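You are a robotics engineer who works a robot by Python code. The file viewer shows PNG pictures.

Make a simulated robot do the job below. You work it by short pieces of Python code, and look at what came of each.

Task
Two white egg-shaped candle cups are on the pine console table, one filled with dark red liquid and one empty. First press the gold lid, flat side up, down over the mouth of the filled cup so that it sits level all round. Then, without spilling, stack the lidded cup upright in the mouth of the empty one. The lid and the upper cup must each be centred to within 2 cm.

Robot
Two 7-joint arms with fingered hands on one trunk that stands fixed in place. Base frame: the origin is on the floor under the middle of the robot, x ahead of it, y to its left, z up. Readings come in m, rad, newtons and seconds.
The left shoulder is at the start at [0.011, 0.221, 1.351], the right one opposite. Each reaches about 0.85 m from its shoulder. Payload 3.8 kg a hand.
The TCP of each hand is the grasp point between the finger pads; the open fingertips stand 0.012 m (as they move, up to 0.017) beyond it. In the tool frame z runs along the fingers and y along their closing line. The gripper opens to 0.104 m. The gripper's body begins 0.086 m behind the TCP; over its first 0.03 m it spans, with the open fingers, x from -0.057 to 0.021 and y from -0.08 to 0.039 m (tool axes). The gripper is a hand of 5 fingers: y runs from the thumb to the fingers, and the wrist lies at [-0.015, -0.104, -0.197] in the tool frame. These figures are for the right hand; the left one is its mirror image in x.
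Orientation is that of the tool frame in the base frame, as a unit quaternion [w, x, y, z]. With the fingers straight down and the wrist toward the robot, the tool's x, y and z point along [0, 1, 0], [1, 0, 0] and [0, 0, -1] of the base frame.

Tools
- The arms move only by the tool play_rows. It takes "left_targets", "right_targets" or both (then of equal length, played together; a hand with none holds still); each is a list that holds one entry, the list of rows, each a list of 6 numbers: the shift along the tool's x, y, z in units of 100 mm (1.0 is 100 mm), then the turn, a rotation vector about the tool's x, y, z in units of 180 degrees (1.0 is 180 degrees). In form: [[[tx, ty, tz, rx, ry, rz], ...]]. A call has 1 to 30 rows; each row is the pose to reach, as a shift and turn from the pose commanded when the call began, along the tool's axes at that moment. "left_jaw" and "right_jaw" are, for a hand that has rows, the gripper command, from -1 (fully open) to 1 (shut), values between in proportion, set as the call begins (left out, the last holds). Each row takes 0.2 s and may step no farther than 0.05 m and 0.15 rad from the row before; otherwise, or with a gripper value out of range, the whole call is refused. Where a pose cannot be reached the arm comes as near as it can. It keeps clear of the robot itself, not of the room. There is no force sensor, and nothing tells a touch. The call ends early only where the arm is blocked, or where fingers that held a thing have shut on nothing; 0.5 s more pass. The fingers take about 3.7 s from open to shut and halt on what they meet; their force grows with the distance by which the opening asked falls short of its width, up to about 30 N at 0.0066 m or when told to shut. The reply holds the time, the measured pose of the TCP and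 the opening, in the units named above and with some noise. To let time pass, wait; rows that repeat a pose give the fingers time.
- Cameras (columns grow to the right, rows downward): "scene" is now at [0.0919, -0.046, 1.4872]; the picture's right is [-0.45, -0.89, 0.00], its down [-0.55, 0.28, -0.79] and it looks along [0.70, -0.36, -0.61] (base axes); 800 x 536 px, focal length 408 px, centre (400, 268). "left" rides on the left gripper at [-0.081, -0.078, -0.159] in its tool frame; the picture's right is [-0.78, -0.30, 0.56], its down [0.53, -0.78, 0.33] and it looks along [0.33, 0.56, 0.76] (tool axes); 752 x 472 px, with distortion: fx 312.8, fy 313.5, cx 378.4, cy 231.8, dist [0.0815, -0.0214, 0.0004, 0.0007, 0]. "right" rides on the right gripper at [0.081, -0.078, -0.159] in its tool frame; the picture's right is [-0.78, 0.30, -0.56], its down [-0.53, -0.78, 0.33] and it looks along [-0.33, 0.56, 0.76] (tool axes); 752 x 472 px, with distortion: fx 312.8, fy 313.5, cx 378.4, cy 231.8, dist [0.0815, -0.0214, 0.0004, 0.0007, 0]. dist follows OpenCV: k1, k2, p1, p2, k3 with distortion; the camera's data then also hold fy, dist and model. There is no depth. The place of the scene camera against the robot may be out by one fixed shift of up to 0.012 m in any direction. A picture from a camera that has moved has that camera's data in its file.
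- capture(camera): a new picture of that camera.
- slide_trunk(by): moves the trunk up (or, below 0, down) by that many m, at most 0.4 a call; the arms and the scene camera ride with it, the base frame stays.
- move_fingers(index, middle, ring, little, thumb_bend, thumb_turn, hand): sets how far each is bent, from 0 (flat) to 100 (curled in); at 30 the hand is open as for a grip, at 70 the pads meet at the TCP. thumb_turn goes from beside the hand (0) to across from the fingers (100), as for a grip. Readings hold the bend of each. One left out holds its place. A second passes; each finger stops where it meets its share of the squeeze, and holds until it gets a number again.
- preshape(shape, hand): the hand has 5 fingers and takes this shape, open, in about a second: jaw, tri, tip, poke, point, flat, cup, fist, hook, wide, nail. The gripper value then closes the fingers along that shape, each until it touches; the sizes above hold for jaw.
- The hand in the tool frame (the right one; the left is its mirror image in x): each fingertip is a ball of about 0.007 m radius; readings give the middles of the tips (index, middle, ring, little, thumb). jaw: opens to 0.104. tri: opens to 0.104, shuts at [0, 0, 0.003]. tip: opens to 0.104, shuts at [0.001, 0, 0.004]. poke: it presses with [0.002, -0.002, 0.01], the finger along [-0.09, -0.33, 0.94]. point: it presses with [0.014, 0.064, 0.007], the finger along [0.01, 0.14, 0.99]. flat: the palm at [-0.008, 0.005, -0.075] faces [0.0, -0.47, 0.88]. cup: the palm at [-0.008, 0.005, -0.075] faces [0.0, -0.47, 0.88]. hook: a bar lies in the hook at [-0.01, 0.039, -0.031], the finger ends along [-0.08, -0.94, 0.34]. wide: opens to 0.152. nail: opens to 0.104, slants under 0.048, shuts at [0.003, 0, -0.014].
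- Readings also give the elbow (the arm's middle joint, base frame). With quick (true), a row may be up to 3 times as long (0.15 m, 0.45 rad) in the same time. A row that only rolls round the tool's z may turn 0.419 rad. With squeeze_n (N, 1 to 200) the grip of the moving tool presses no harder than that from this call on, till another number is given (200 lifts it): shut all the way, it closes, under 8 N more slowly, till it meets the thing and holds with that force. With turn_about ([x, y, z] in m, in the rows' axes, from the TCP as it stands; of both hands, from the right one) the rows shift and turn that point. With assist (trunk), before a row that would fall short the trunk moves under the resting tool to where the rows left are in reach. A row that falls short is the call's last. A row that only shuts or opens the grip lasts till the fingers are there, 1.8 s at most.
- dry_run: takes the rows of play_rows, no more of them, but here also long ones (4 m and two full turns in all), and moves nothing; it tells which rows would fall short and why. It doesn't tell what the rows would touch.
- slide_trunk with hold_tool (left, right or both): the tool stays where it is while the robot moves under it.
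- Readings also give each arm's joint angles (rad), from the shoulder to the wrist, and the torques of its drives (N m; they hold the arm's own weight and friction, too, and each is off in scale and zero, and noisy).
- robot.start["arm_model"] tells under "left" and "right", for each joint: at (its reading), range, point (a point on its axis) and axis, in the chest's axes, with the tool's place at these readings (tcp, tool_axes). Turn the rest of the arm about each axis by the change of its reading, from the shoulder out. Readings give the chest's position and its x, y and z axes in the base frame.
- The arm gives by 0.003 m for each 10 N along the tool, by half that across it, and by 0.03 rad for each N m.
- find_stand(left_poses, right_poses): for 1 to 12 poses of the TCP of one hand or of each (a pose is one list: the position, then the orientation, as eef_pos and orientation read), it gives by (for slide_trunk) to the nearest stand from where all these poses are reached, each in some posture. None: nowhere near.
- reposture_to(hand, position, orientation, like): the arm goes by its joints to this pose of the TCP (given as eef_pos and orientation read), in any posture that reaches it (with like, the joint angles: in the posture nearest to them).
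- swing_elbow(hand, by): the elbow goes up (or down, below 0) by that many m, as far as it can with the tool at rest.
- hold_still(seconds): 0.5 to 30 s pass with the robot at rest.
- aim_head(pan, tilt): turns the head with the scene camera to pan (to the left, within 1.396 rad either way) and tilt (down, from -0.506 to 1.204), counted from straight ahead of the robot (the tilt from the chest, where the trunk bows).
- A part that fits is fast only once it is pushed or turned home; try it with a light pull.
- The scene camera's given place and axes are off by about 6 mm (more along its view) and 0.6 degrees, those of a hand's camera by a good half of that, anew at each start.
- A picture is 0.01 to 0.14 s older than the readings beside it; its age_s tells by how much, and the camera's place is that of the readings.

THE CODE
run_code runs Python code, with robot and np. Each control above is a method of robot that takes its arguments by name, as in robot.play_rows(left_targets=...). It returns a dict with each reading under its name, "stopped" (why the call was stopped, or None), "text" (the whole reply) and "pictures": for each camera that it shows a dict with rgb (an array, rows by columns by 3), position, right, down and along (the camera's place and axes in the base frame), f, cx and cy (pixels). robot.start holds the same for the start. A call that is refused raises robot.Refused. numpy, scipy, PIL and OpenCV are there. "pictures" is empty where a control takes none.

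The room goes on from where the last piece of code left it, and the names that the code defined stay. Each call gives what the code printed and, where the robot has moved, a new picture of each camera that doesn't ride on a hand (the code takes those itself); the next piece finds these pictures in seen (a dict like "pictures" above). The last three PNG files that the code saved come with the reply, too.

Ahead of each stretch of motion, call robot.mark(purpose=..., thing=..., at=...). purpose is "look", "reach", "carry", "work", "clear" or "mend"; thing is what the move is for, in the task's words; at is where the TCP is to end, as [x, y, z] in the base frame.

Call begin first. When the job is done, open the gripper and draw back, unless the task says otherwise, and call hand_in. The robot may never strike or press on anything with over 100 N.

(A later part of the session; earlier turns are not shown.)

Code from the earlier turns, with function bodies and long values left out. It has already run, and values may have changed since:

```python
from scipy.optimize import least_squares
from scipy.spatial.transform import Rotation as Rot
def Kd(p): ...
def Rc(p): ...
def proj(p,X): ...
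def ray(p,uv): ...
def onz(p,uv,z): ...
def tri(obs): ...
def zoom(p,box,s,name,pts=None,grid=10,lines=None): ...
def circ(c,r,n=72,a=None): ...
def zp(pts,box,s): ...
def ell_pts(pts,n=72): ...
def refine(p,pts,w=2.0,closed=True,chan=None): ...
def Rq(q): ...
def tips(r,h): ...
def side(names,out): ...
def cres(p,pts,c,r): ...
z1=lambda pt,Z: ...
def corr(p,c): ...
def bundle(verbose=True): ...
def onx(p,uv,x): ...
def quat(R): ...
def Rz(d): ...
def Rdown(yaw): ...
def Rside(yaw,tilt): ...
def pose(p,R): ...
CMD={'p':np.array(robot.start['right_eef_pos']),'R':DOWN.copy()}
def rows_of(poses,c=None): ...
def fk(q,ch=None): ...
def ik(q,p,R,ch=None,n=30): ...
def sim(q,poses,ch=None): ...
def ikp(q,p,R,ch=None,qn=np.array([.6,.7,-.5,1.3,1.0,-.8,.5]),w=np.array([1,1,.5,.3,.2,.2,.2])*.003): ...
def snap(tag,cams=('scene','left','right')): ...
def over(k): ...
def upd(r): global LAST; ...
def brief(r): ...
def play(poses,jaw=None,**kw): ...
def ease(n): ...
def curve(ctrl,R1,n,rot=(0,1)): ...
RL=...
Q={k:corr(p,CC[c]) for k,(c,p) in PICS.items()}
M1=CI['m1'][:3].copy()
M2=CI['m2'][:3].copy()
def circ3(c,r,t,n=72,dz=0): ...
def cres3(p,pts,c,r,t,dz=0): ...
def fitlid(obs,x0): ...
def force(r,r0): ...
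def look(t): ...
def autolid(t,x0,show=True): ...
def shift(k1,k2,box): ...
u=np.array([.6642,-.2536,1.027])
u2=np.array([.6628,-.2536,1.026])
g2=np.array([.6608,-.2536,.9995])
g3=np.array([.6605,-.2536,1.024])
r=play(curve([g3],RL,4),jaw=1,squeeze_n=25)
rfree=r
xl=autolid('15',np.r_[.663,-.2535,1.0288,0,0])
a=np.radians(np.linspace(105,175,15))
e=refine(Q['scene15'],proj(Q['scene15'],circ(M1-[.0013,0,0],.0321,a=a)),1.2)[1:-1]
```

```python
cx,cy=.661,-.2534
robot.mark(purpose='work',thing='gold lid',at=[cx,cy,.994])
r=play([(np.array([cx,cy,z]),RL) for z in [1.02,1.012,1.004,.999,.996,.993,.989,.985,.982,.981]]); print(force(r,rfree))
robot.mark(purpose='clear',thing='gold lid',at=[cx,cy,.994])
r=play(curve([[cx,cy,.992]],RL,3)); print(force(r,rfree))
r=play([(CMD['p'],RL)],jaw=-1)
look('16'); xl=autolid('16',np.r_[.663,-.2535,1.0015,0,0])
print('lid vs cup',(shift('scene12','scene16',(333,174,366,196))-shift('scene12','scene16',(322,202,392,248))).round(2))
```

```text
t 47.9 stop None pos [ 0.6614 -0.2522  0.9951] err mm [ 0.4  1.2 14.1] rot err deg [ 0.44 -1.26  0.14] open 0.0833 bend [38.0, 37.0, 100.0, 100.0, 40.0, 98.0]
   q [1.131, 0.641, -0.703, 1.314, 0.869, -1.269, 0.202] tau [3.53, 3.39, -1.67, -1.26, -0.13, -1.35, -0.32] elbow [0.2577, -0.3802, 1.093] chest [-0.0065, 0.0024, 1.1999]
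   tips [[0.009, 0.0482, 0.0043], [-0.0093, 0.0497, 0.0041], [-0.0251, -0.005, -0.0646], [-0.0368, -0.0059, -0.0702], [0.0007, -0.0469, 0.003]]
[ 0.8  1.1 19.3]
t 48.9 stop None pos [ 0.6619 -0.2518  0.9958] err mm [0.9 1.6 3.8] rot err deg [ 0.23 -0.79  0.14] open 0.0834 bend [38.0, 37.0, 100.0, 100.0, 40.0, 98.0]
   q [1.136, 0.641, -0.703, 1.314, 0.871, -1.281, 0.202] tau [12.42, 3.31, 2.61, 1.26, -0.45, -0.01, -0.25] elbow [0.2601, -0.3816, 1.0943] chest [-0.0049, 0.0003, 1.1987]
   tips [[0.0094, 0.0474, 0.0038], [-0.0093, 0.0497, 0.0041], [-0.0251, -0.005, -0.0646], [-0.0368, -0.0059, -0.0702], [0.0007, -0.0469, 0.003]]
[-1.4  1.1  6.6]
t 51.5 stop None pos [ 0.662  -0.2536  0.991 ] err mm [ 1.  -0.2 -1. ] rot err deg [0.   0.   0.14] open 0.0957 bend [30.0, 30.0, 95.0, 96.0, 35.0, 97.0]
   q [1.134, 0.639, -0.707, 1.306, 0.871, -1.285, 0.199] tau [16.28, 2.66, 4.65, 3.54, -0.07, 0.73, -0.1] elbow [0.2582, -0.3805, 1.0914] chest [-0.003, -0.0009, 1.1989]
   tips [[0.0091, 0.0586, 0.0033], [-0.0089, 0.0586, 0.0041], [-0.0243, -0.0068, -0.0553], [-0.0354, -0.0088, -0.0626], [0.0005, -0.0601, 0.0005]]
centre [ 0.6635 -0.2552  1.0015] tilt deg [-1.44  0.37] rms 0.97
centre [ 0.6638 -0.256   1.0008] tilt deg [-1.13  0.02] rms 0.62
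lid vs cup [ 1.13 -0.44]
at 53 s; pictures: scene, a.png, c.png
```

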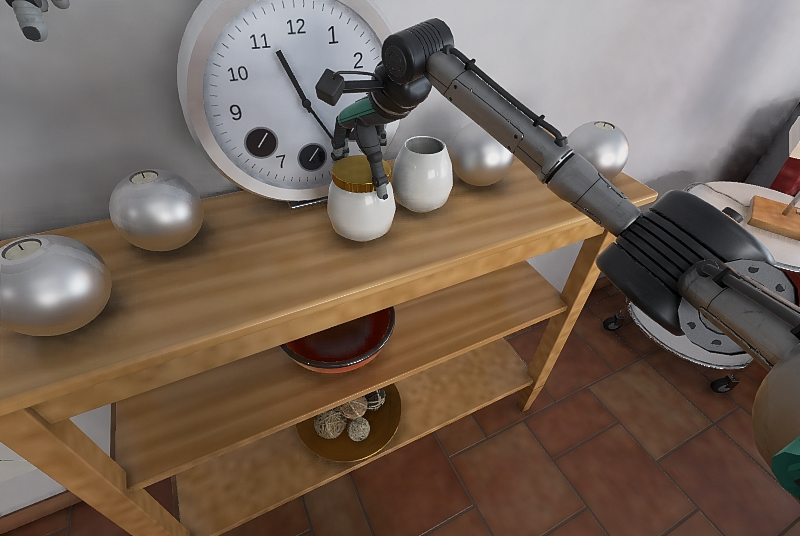

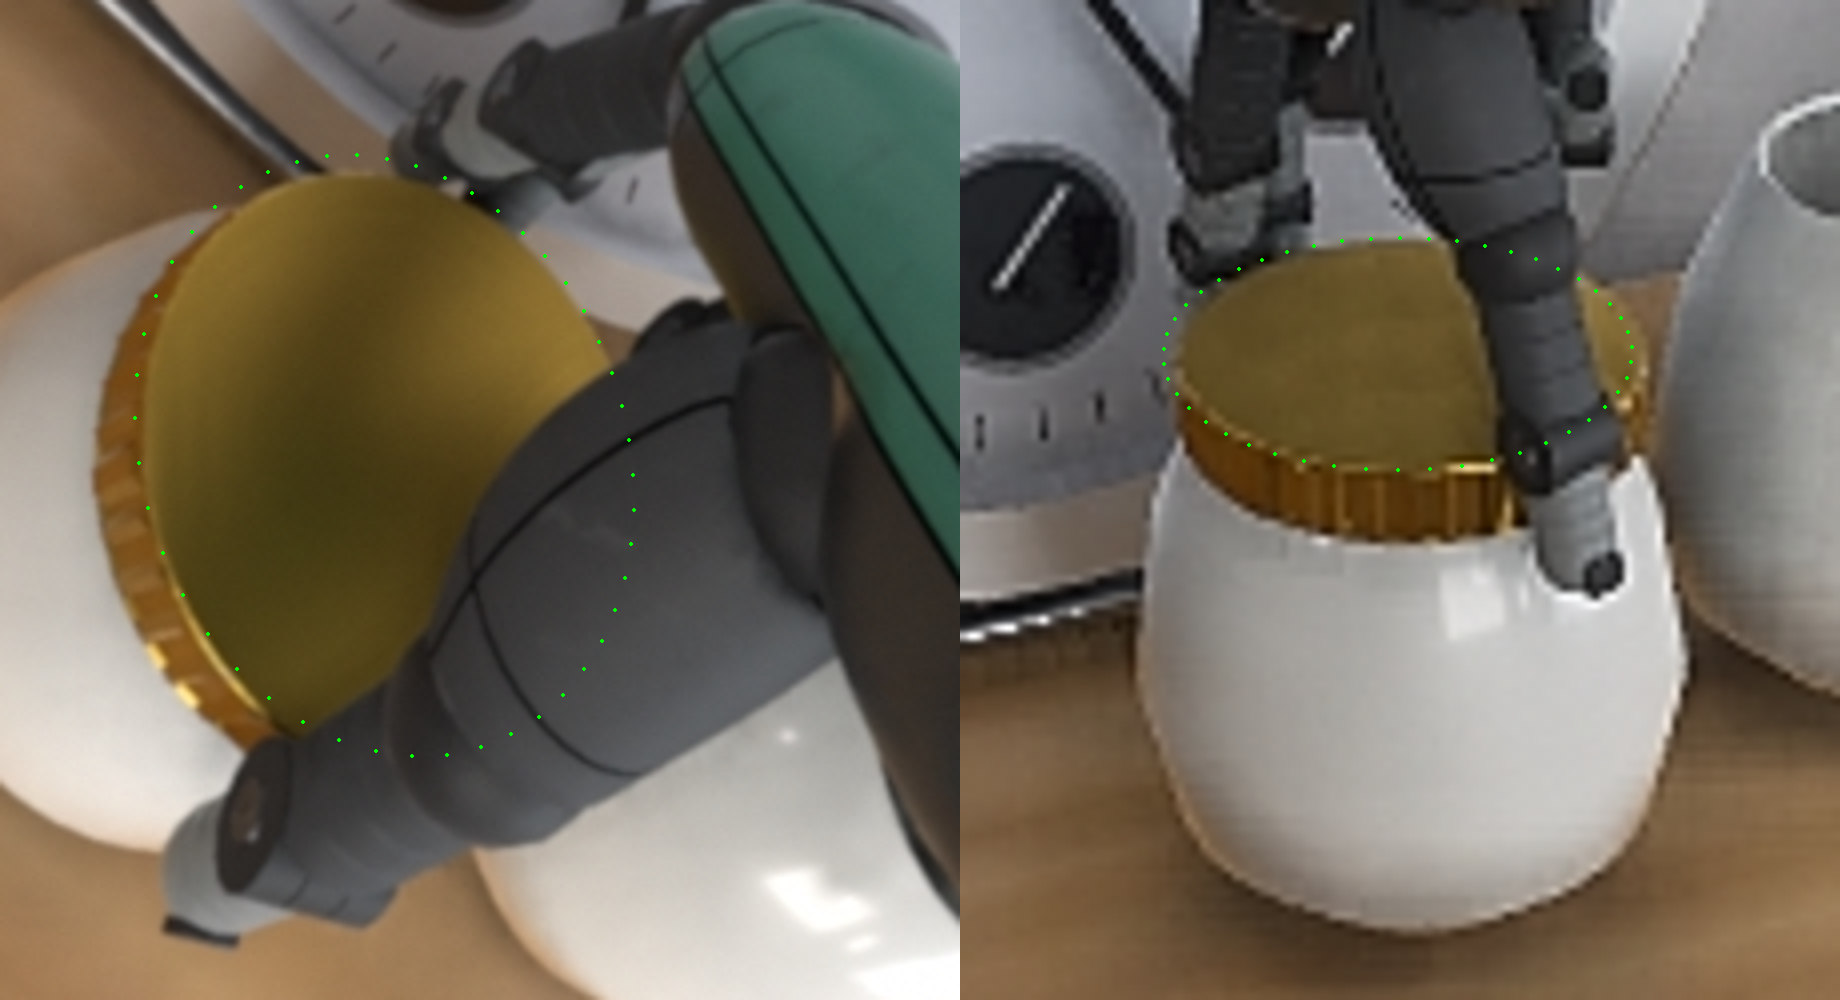

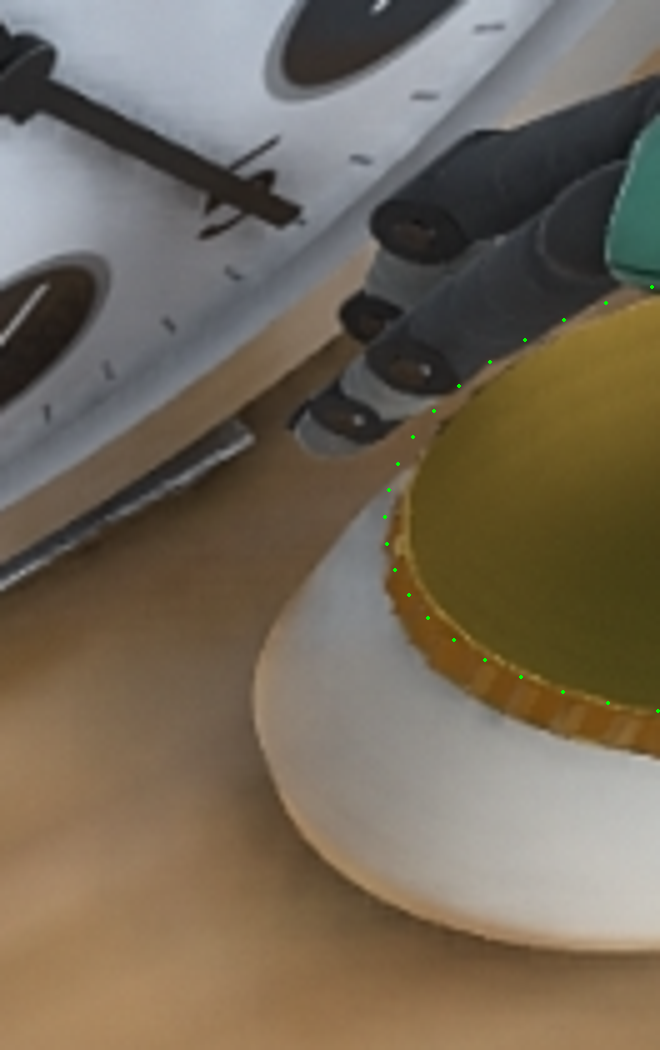

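```python
C1=np.array([.6633,-.2541]); C2=M2[:2].copy()
PZ=np.array([.88,.886,.894,.9,.906,.912,.918,.93,.942,.954,.966,.978,.9855,.9856,1.0016]);PR=np.array([.03,.038,.0455,.0495,.052,.0535,.0545,.0552,.0543,.052,.049,.0444,.0415,.0446,.0446])
def cupdist(X,c,dz=0):
    zz=np.linspace(.88,1.0016,80); prof=np.r_[np.c_[np.interp(zz,PZ,PR),zz],np.c_[np.linspace(0,.0446,20),np.full(20,1.0016)]]
    rr=np.linalg.norm(X[:,:2]-c,axis=1); q=np.c_[rr,X[:,2]-dz]
    d=np.linalg.norm(q[:,None]-prof[None],axis=2).min(1)
    ins=(q[:,1]<1.0016)&(q[:,1]>.88)&(rr<np.interp(q[:,1],PZ,PR)); return np.where(ins,-d,d)
HT=np.array(LAST['right_fingertips']+[[-.03,.02,-.035],[-.045,.02,-.045],[0,.066,-.03],[0,-.05,-.03],[-.008,.005,-.082],[-.05,.02,-.08]])
HW=np.array([[.006,.083,-.013],[-.011,.083,-.013],[-.028,.083,-.016],[-.045,.075,-.03],[0,-.084,-.013],[0,.066,-.04],[0,-.06,-.04],[-.008,.005,-.082],[.015,.005,-.082],[-.051,.03,-.07]])
def check(path,H,dz=0,c1=None):
    pr,Rp=CMD['p'],CMD['R']
    for p,R in path:
        X=p+H@R.T; cam=p+R@np.array([.081,-.078,-.159]); w=p+R@np.array([-.015,-.104,-.197])
        print(p.round(3),'c1 %.3f c2 %.3f table %.3f xmax %.3f'%(cupdist(X,C1 if c1 is None else c1,dz).min()-.007,cupdist(X,C2).min()-.007,X[:,2].min()-.887,X[:,0].max()+.008),'cam',cam.round(2),'wr',w.round(2),'step %.3f %.3f'%(np.linalg.norm(p-pr),Rot.from_matrix(Rp.T@R).magnitude())); pr,Rp=p,R
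RS=Rside(-14,22); fw=Rz(-14)@np.array([1,0,0.])
G=np.r_[C1,.930]+fw*.008
PRE=G-fw*.092+[0,0,.025]
path=curve([[.662,-.2535,1.07],[.58,-.24,1.07],PRE+[-.012,0,.04],PRE],RS,28,rot=(.07,1))
check(path,HT)
check([(PRE+(G-PRE)*s,RS) for s in np.linspace(0,1,7)],HW)
PL=np.r_[C2,.930+.117]+fw*.008
print(robot.dry_run(right_targets=[rows_of(path[1::2]+[(G,RS),(G+[0,0,.14],RS),(PL+[0,0,.02],RS),(PL,RS),(PL-fw*.12,RS)])])['text'])
```

```text
[ 0.661 -0.253  0.993] c1 0.005 c2 0.053 table 0.102 xmax 0.734 cam [ 0.57 -0.19  1.15] wr [ 0.56 -0.29  1.19] step 0.001 0.000
[ 0.661 -0.253  0.995] c1 0.005 c2 0.054 table 0.104 xmax 0.734 cam [ 0.57 -0.19  1.15] wr [ 0.56 -0.29  1.19] step 0.002 0.000
[ 0.661 -0.253  0.998] c1 0.005 c2 0.056 table 0.107 xmax 0.734 cam [ 0.57 -0.19  1.16] wr [ 0.56 -0.29  1.2 ] step 0.003 0.000
[ 0.661 -0.253  1.002] c1 0.005 c2 0.059 table 0.111 xmax 0.734 cam [ 0.57 -0.19  1.16] wr [ 0.56 -0.29  1.2 ] step 0.004 0.000
[ 0.66  -0.253  1.008] c1 0.005 c2 0.062 table 0.118 xmax 0.733 cam [ 0.57 -0.19  1.17] wr [ 0.56 -0.29  1.2 ] step 0.005 0.034
[ 0.658 -0.253  1.014] c1 0.008 c2 0.065 table 0.123 xmax 0.730 cam [ 0.57 -0.19  1.17] wr [ 0.55 -0.29  1.2 ] step 0.006 0.080
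[ 0.656 -0.253  1.021] c1 0.015 c2 0.070 table 0.127 xmax 0.727 cam [ 0.56 -0.19  1.18] wr [ 0.53 -0.28  1.2 ] step 0.007 0.090
[ 0.653 -0.252  1.028] c1 0.023 c2 0.075 table 0.132 xmax 0.721 cam [ 0.56 -0.18  1.18] wr [ 0.52 -0.28  1.2 ] step 0.008 0.100
[ 0.648 -0.251  1.035] c1 0.030 c2 0.076 table 0.136 xmax 0.714 cam [ 0.55 -0.18  1.19] wr [ 0.5  -0.28  1.2 ] step 0.009 0.107
[ 0.641 -0.25   1.041] c1 0.037 c2 0.076 table 0.140 xmax 0.707 cam [ 0.54 -0.18  1.19] wr [ 0.49 -0.27  1.2 ] step 0.009 0.114
[ 0.633 -0.248  1.045] c1 0.045 c2 0.077 table 0.142 xmax 0.697 cam [ 0.53 -0.18  1.19] wr [ 0.47 -0.26  1.19] step 0.009 0.119
[ 0.623 -0.246  1.046] c1 0.048 c2 0.078 table 0.141 xmax 0.685 cam [ 0.52 -0.17  1.19] wr [ 0.45 -0.25  1.19] step 0.010 0.123
[ 0.613 -0.244  1.044] c1 0.047 c2 0.078 table 0.139 xmax 0.672 cam [ 0.51 -0.17  1.19] wr [ 0.43 -0.24  1.17] step 0.010 0.125
[ 0.605 -0.243  1.04 ] c1 0.043 c2 0.078 table 0.134 xmax 0.660 cam [ 0.5  -0.16  1.18] wr [ 0.42 -0.23  1.16] step 0.010 0.127
[ 0.597 -0.241  1.034] c1 0.036 c2 0.079 table 0.127 xmax 0.647 cam [ 0.49 -0.16  1.18] wr [ 0.4  -0.21  1.14] step 0.010 0.127
[ 0.591 -0.239  1.026] c1 0.030 c2 0.079 table 0.120 xmax 0.636 cam [ 0.49 -0.15  1.17] wr [ 0.4  -0.2   1.13] step 0.010 0.125
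[ 0.586 -0.238  1.018] c1 0.026 c2 0.081 table 0.113 xmax 0.626 cam [ 0.48 -0.15  1.16] wr [ 0.39 -0.18  1.11] step 0.010 0.123
[ 0.582 -0.237  1.009] c1 0.026 c2 0.085 table 0.106 xmax 0.617 cam [ 0.48 -0.15  1.15] wr [ 0.39 -0.17  1.09] step 0.009 0.119
[ 0.58  -0.236  1.   ] c1 0.025 c2 0.088 table 0.099 xmax 0.609 cam [ 0.48 -0.14  1.14] wr [ 0.39 -0.15  1.08] step 0.009 0.114
[ 0.579 -0.235  0.992] c1 0.027 c2 0.090 table 0.093 xmax 0.603 cam [ 0.48 -0.14  1.13] wr [ 0.39 -0.14  1.07] step 0.009 0.107
[ 0.578 -0.235  0.984] c1 0.031 c2 0.093 table 0.085 xmax 0.597 cam [ 0.48 -0.14  1.12] wr [ 0.39 -0.13  1.05] step 0.008 0.100
[ 0.578 -0.234  0.977] c1 0.036 c2 0.095 table 0.075 xmax 0.592 cam [ 0.48 -0.14  1.11] wr [ 0.4  -0.12  1.04] step 0.007 0.090
[ 0.579 -0.234  0.971] c1 0.038 c2 0.095 table 0.065 xmax 0.592 cam [ 0.48 -0.13  1.11] wr [ 0.41 -0.11  1.03] step 0.006 0.080
[ 0.579 -0.234  0.965] c1 0.038 c2 0.096 table 0.058 xmax 0.596 cam [ 0.48 -0.13  1.1 ] wr [ 0.41 -0.1   1.03] step 0.005 0.068
[ 0.58  -0.234  0.961] c1 0.039 c2 0.096 table 0.051 xmax 0.600 cam [ 0.48 -0.13  1.1 ] wr [ 0.42 -0.09  1.02] step 0.004 0.056
[ 0.581 -0.234  0.958] c1 0.039 c2 0.096 table 0.047 xmax 0.603 cam [ 0.49 -0.13  1.09] wr [ 0.42 -0.09  1.02] step 0.003 0.041
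[ 0.582 -0.234  0.956] c1 0.039 c2 0.096 table 0.044 xmax 0.604 cam [ 0.49 -0.13  1.09] wr [ 0.42 -0.09  1.02] step 0.002 0.026
[ 0.582 -0.234  0.955] c1 0.039 c2 0.096 table 0.043 xmax 0.605 cam [ 0.49 -0.13  1.09] wr [ 0.42 -0.09  1.01] step 0.001 0.009
[ 0.582 -0.234  0.955] c1 0.067 c2 0.105 table 0.038 xmax 0.598 cam [ 0.49 -0.13  1.09] wr [ 0.42 -0.09  1.01] step 0.090 2.205
[ 0.597 -0.237  0.951] c1 0.055 c2 0.089 table 0.033 xmax 0.613 cam [ 0.5  -0.13  1.09] wr [ 0.44 -0.09  1.01] step 0.016 0.000
[ 0.612 -0.241  0.947] c1 0.045 c2 0.074 table 0.029 xmax 0.628 cam [ 0.52 -0.14  1.08] wr [ 0.45 -0.09  1.01] step 0.016 0.000
[ 0.626 -0.245  0.943] c1 0.036 c2 0.059 table 0.025 xmax 0.643 cam [ 0.53 -0.14  1.08] wr [ 0.47 -0.1   1.  ] step 0.016 0.000
[ 0.641 -0.249  0.938] c1 0.025 c2 0.044 table 0.021 xmax 0.658 cam [ 0.55 -0.14  1.07] wr [ 0.48 -0.1   1.  ] step 0.016 0.000
[ 0.656 -0.252  0.934] c1 0.014 c2 0.029 table 0.017 xmax 0.673 cam [ 0.56 -0.15  1.07] wr [ 0.5  -0.11  0.99] step 0.016 0.000
[ 0.671 -0.256  0.93 ] c1 0.006 c2 0.015 table 0.013 xmax 0.688 cam [ 0.58 -0.15  1.06] wr [ 0.51 -0.11  0.99] step 0.016 0.000
every row is in reach
right fingertips at the last pose, as now bent (base frame): [[0.581, -0.418, 1.054], [0.576, -0.416, 1.037], [0.533, -0.338, 1.044], [0.523, -0.334, 1.036], [0.605, -0.301, 1.046]]
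at 55 s; pictures: scene
```

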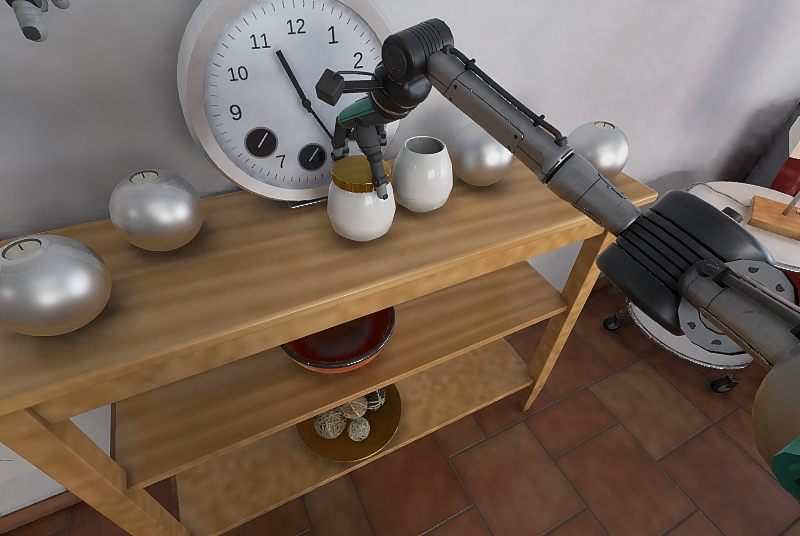

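```python
path=curve([[.663,-.2537,1.05],[.665,-.2537,1.075],[.56,-.235,1.06],PRE+[-.008,0,.035],PRE],RS,28,rot=(.12,1))
path=[path[1],path[3]]+path[4:]
print(min(cupdist(p+HT@R.T,C1).min() for p,R in path[5:])-.007)
robot.mark(purpose='reach',thing='lidded cup',at=G.tolist())
r=play(path)
if not r['stopped']:
    r=robot.preshape(shape='wide',hand='right'); upd(r); brief(r)
snap('17')
Lp=circ(np.r_[C1,1.0015],.0446,48); Eq=circ(np.r_[C1,.93],.055,48)
zoom(Q['right17'],(0,0,752,472),2,'b.png',proj(Q['right17'],np.vstack([Lp,Eq,tips(r,'right'),circ(M2,.0322,36)])),0)
zoom(Q['left17'],(500,40,752,400),3,'c.png',proj(Q['left17'],np.vstack([Lp,tips(r,'right')])),0)
```

```text
0.02390524443044386
t 61.5 stop None pos [ 0.583  -0.2351  0.9537] err mm [ 1.2 -1.3 -1.3] rot err deg [0.02 0.1  0.01] open 0.0957 bend [30.0, 30.0, 95.0, 96.0, 35.0, 97.0]
   q [0.485, 0.264, -0.63, 1.73, -0.836, -1.7, 2.615] tau [11.16, 0.09, 1.99, 5.62, -1.01, 0.38, -0.1] elbow [0.1685, -0.2799, 0.9378] chest [-0.0028, -0.0009, 1.1979]
   tips [[0.0083, 0.0596, 0.003], [-0.0089, 0.0586, 0.0041], [-0.0243, -0.0068, -0.0553], [-0.0354, -0.0088, -0.0626], [0.0005, -0.0601, 0.0005]]
t 62.6 stop None pos [ 0.5817 -0.2329  0.9548] err mm [-0.1  0.9 -0.2] rot err deg [-0.05  0.02  0.11] open 0.151 bend [15.0, 17.0, 17.0, 13.0, 0.0, 100.0]
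   q [0.483, 0.264, -0.632, 1.731, -0.836, -1.7, 2.616] tau [11.3, 0.33, 1.7, 5.41, -1.18, 0.21, -0.21] elbow [0.1685, -0.2799, 0.9378] chest [-0.0029, -0.0009, 1.1979]
   tips [[0.0073, 0.0822, -0.0139], [-0.0109, 0.0811, -0.0111], [-0.0279, 0.0776, -0.0147], [-0.0455, 0.0701, -0.0298], [0.0003, -0.0823, -0.0145]]
at 63 s; pictures: scene, b.png, c.png
```

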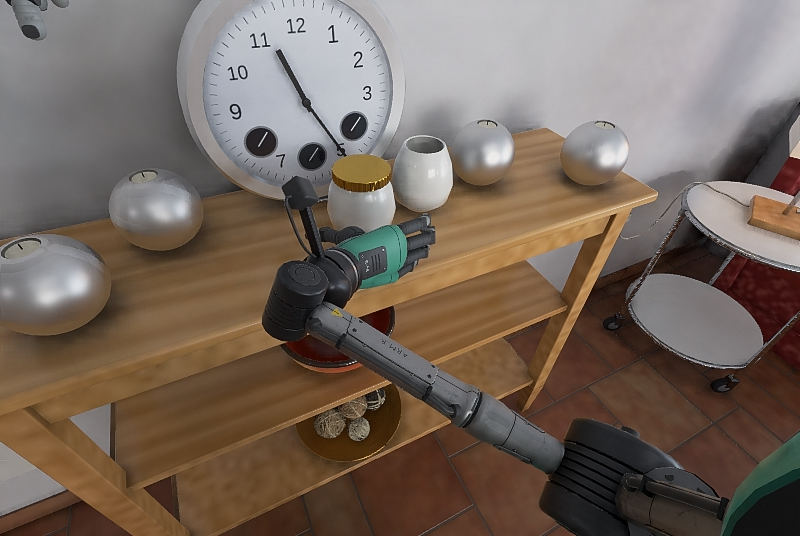

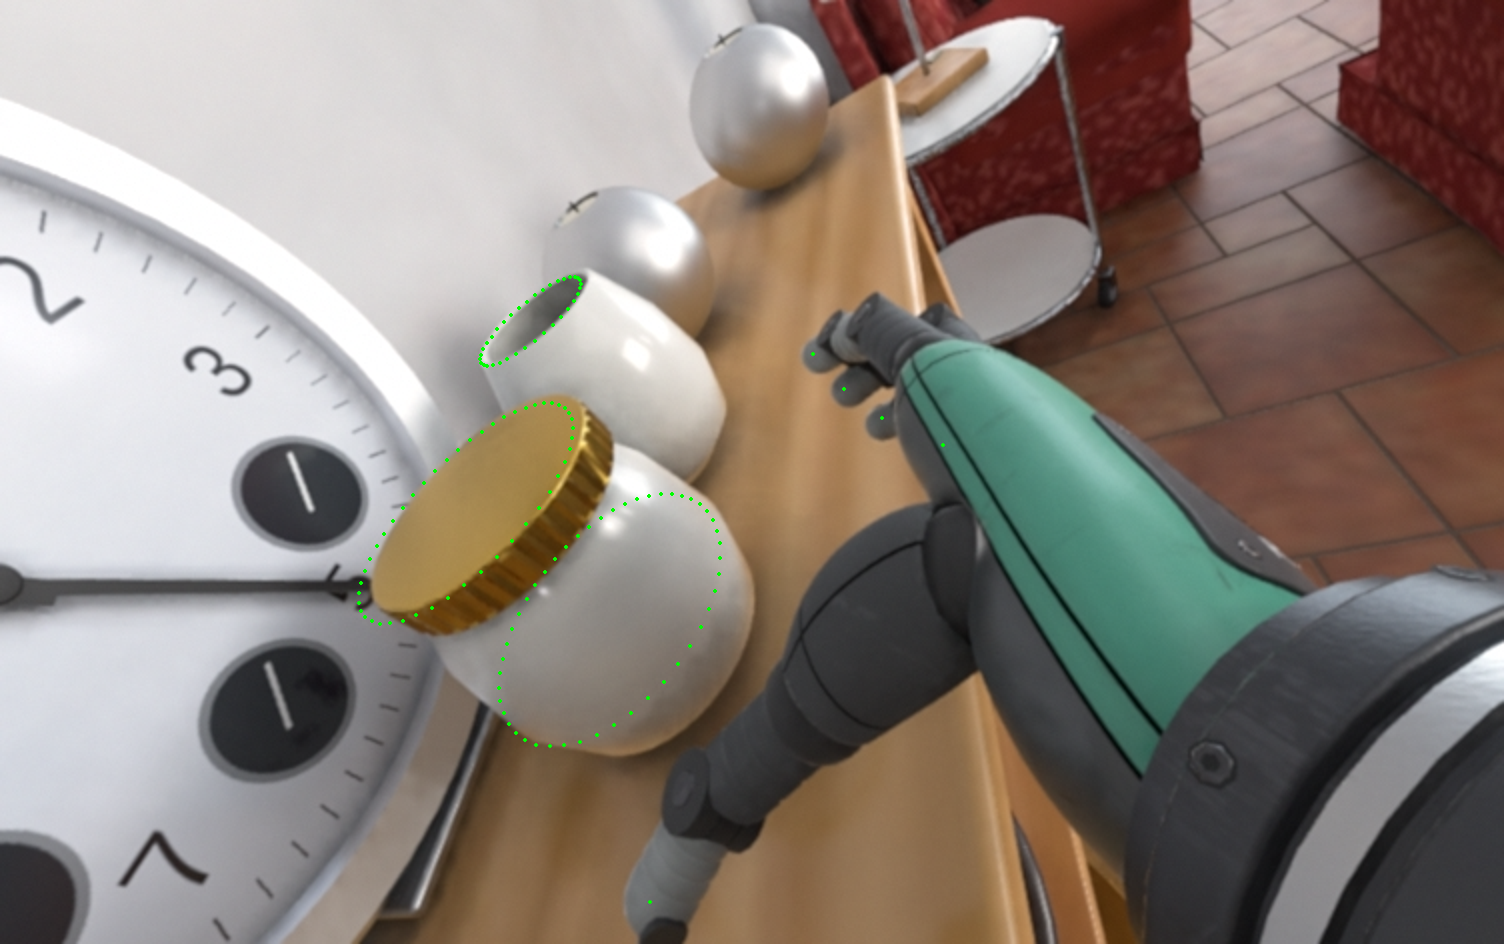

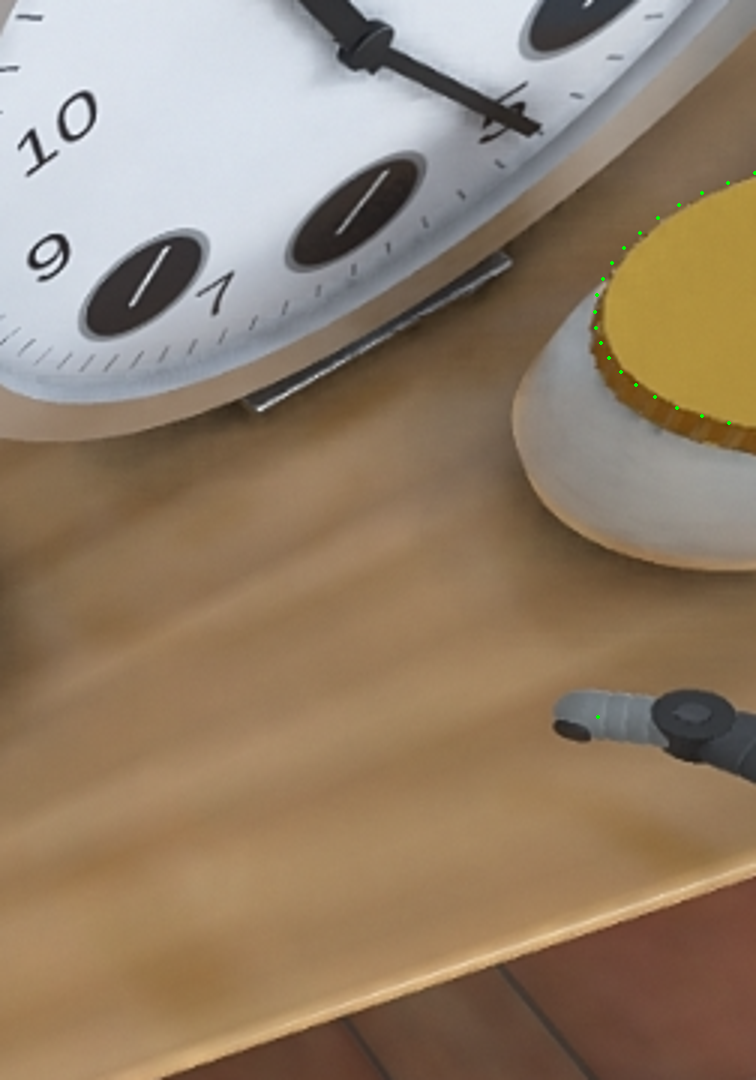

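```python
def autolid2(keys,x0,w0=4):
    for it in range(3):
        obs=[]
        for k in keys:
            e=refine(Q[k],proj(Q[k],circ3(x0[:3],.0446,x0[3:],90)),w0 if (it==0 and 'scene' not in k) else 1.5)
            obs.append((k,e,.0446,0,1 if 'scene' in k else .6))
        x0=fitlid(obs,x0)
    return x0
xl=autolid2(['right17','scene17','left17'],np.r_[.662,-.2555,1.001,0,0])
xr=autolid2(['right17'],xl,2)
zoom(Q['right17'],(170,180,390,390),5,'b.png',proj(Q['right17'],circ3(xr[:3],.0446,xr[3:])),0)
if np.degrees(np.linalg.norm(xl[3:]))<2:
    G0=G-fw*.007
    robot.mark(purpose='reach',thing='lidded cup',at=G0.tolist())
    r=play(curve([G0-fw*.035+[0,0,.003],G0],RS,9))
    snap('18')
    zoom(Q['right18'],(180,60,560,472),3,'a.png',proj(Q['right18'],np.vstack([Lp,Eq,tips(r,'right'),circ(M2,.0322,36)])),0)
    zoom(Q['left18'],(600,80,752,300),5,'c.png',proj(Q['left18'],np.vstack([Lp,tips(r,'right')])),0)
    print('cup shift',(shift('left17','left18',(660,130,750,195))-shift('left17','left18',(580,90,670,150))).round(2))
```

```text
centre [ 0.6613 -0.2567  1.0012] tilt deg [-0.28 -0.28] rms 0.89
centre [ 0.6612 -0.2567  1.0012] tilt deg [-0.36 -0.26] rms 0.71
centre [ 0.6612 -0.2567  1.0012] tilt deg [-0.36 -0.25] rms 0.71
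centre [ 0.6603 -0.2573  1.0011] tilt deg [-0.15 -0.46] rms 0.48
centre [ 0.6597 -0.2573  1.0013] tilt deg [-0.01 -0.48] rms 0.44
centre [ 0.659  -0.257   1.0015] tilt deg [ 0.2  -0.59] rms 0.41
t 64.8 stop None pos [ 0.6655 -0.2541  0.9292] err mm [ 1.2  0.2 -0.8] rot err deg [-0.05  0.02  0.11] open 0.152 bend [15.0, 16.0, 13.0, 0.0, 0.0, 100.0]
   q [0.663, 0.178, -0.583, 1.326, -0.808, -1.492, 2.71] tau [14.08, -0.3, 1.28, 5.95, -1.09, 0.21, -0.24] elbow [0.2137, -0.2586, 0.9653] chest [-0.0028, -0.0009, 1.1979]
   tips [[0.0073, 0.0822, -0.0139], [-0.0108, 0.0836, -0.0124], [-0.0282, 0.0824, -0.0159], [-0.0464, 0.0786, -0.0372], [0.0, -0.0828, -0.0148]]
cup shift [-0.12  0.02]
at 65 s; pictures: scene, b.png, a.png, c.png
```

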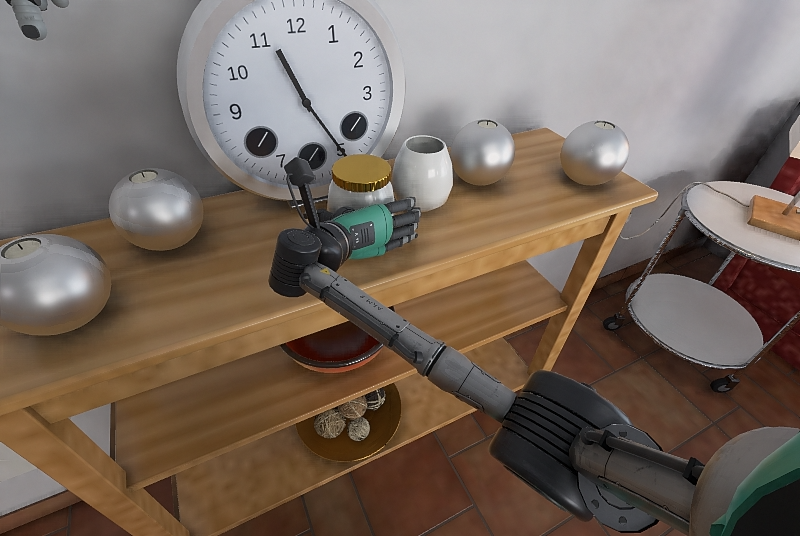

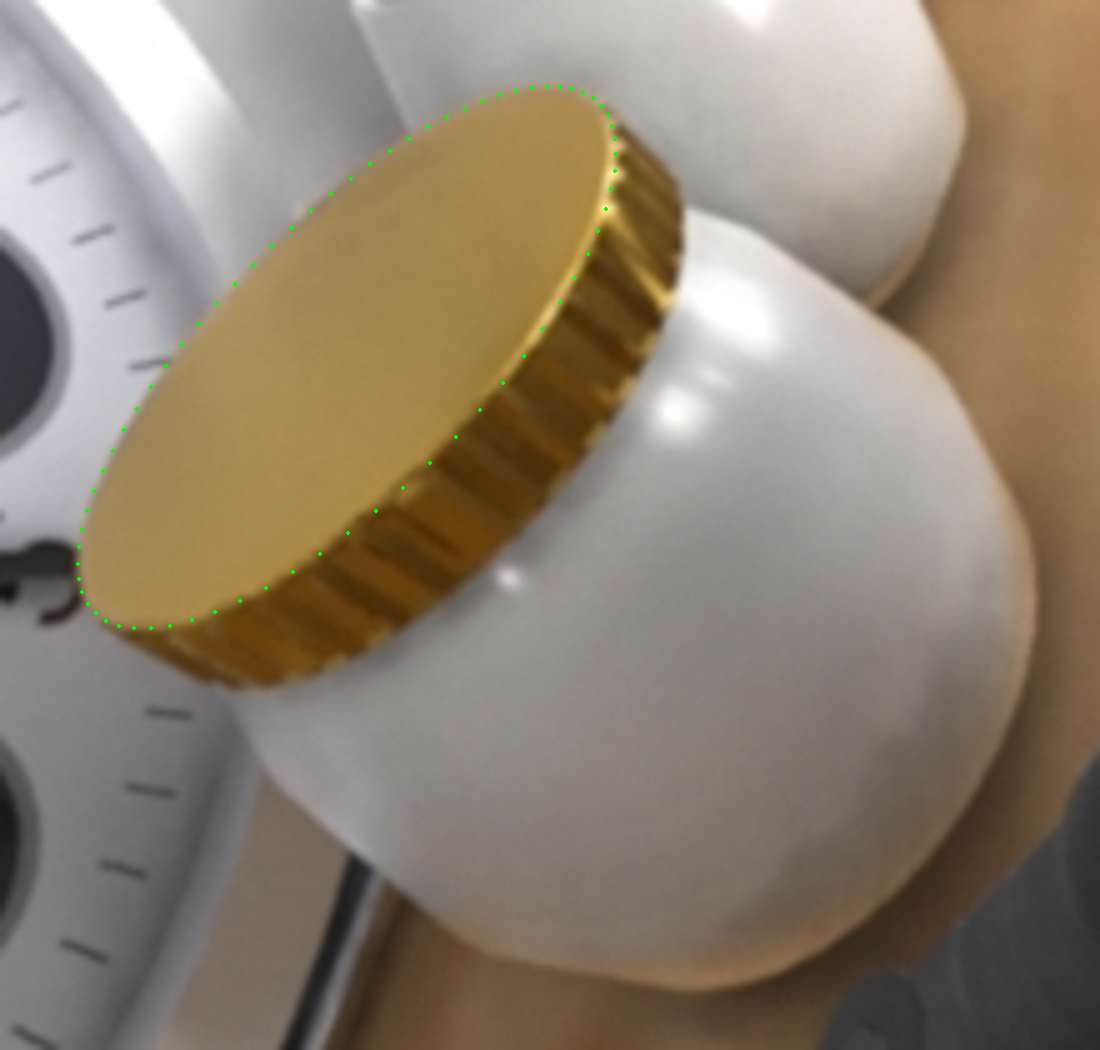

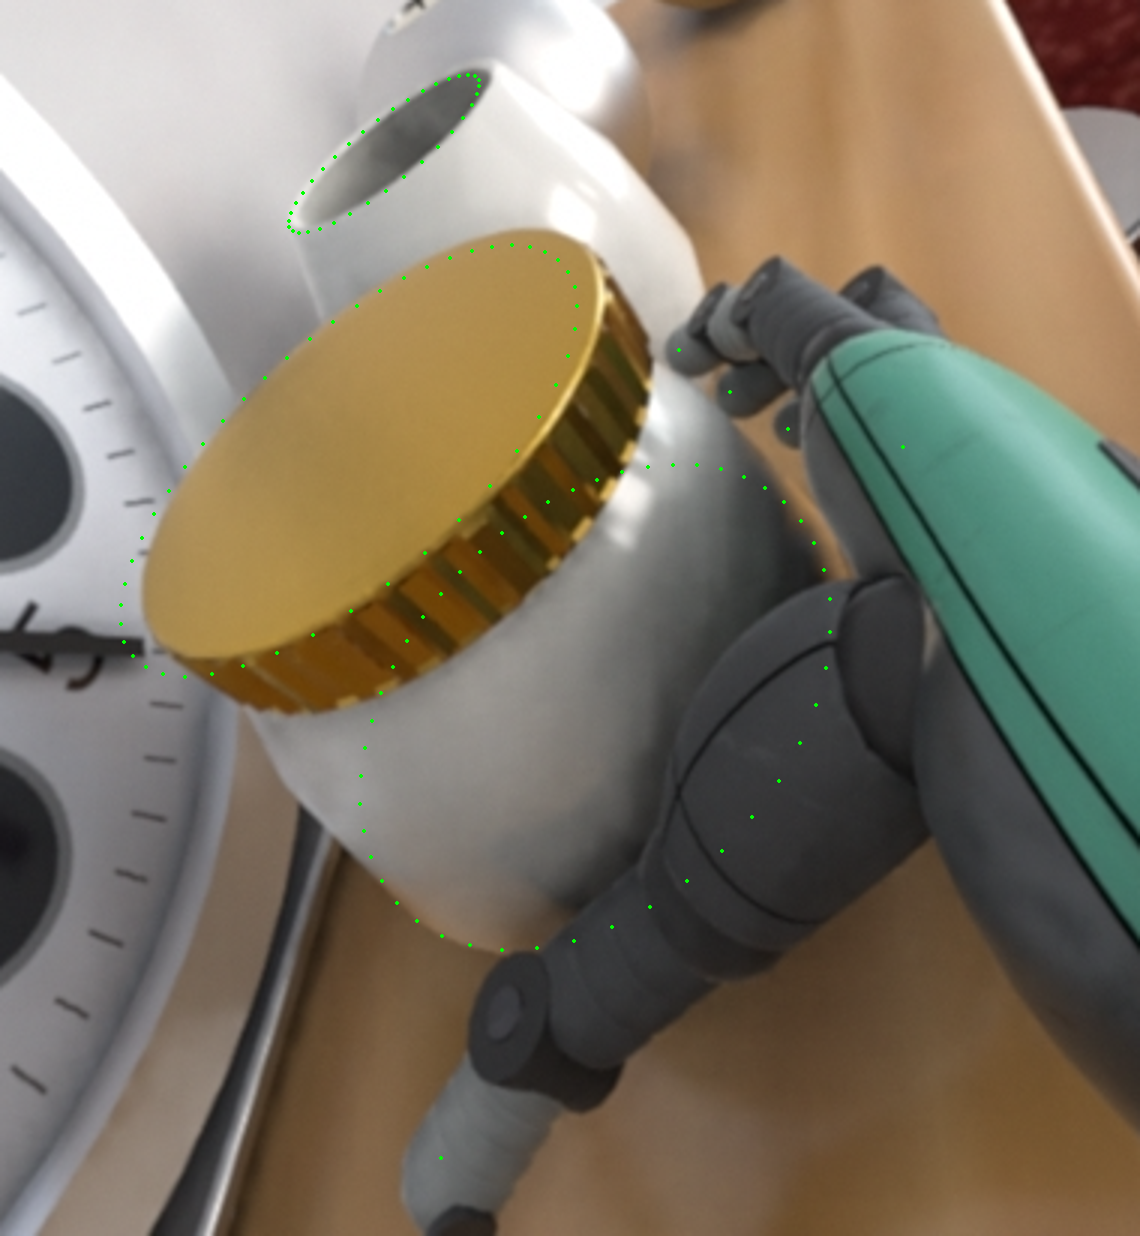

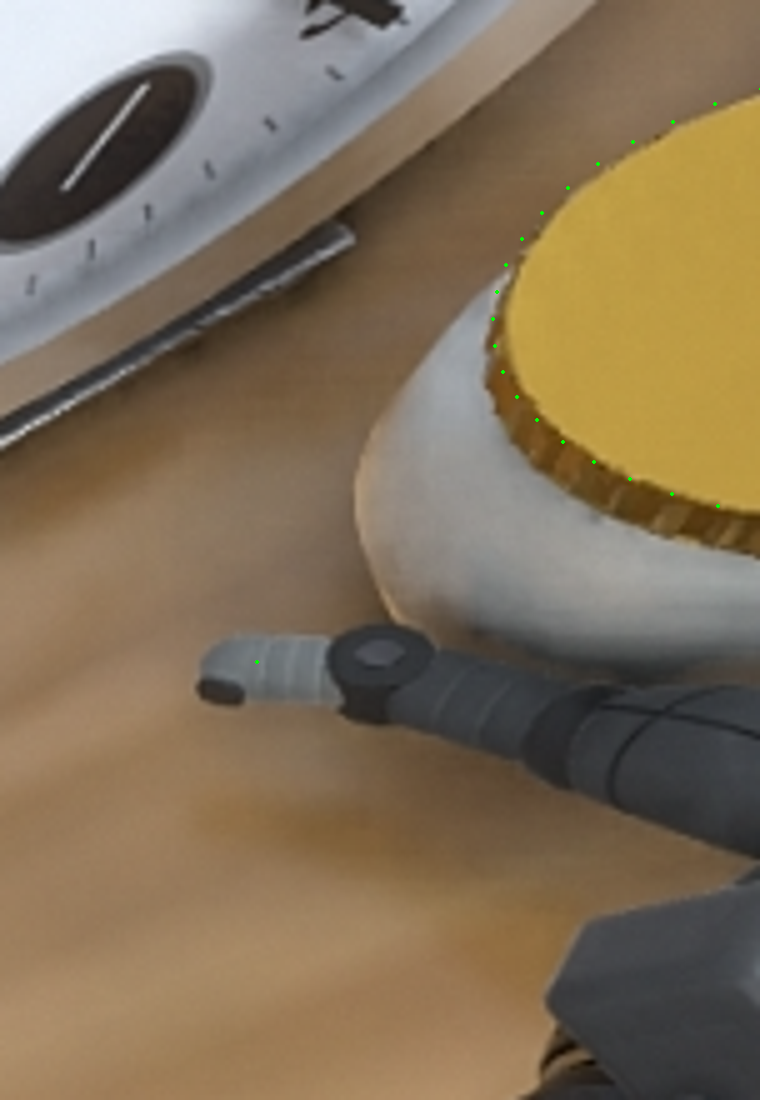

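```python
G1=G0+fw*.004
rfree=LAST
robot.mark(purpose='reach',thing='lidded cup',at=G1.tolist())
r=play([(G0+fw*.002,RS),(G1,RS),(G1,RS),(G1,RS),(G1,RS),(G1,RS),(G1,RS),(G1,RS)],jaw=1,squeeze_n=30); print(force(r,rfree))
snap('19')
xl=autolid2(['right19','scene19','left19'],xl)
zoom(Q['right19'],(180,60,560,472),3,'a.png',proj(Q['right19'],np.vstack([Lp,Eq,tips(r,'right'),circ(M2,.0322,36)])),0)
zoom(Q['left19'],(600,80,752,300),5,'t1.png',proj(Q['left19'],np.vstack([Lp,tips(r,'right')])),0)
zoom(Q['scene19'],(305,125,465,275),7,'t2.png',proj(Q['scene19'],np.vstack([Lp,tips(r,'right')])),0)
side(['t1.png','t2.png'],'c.png')
```

```text
t 66.9 stop None pos [ 0.667  -0.2551  0.9291] err mm [-1.2  0.2 -0.9] rot err deg [-0.02  0.01  0.27] open 0.1095 bend [27.0, 32.0, 34.0, 35.0, 36.0, 97.0]
   q [0.67, 0.176, -0.579, 1.311, -0.806, -1.482, 2.712] tau [14.81, 0.42, 1.96, 5.14, -1.31, 0.03, -0.11] elbow [0.2162, -0.2552, 0.965] chest [-0.003, -0.0006, 1.1979]
   tips [[0.0061, 0.0652, -0.0003], [-0.0103, 0.0572, 0.0039], [-0.0275, 0.0544, -0.0004], [-0.0425, 0.0522, -0.0171], [-0.0003, -0.0646, -0.001]]
[-2.8  1.8  0.4]
centre [ 0.6605 -0.2568  1.0008] tilt deg [-0.02 -0.05] rms 0.93
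centre [ 0.6605 -0.2568  1.0008] tilt deg [-0.04 -0.05] rms 0.85
centre [ 0.6605 -0.2568  1.0008] tilt deg [-0.04 -0.05] rms 0.86
at 67 s; pictures: scene, a.png, c.png
```

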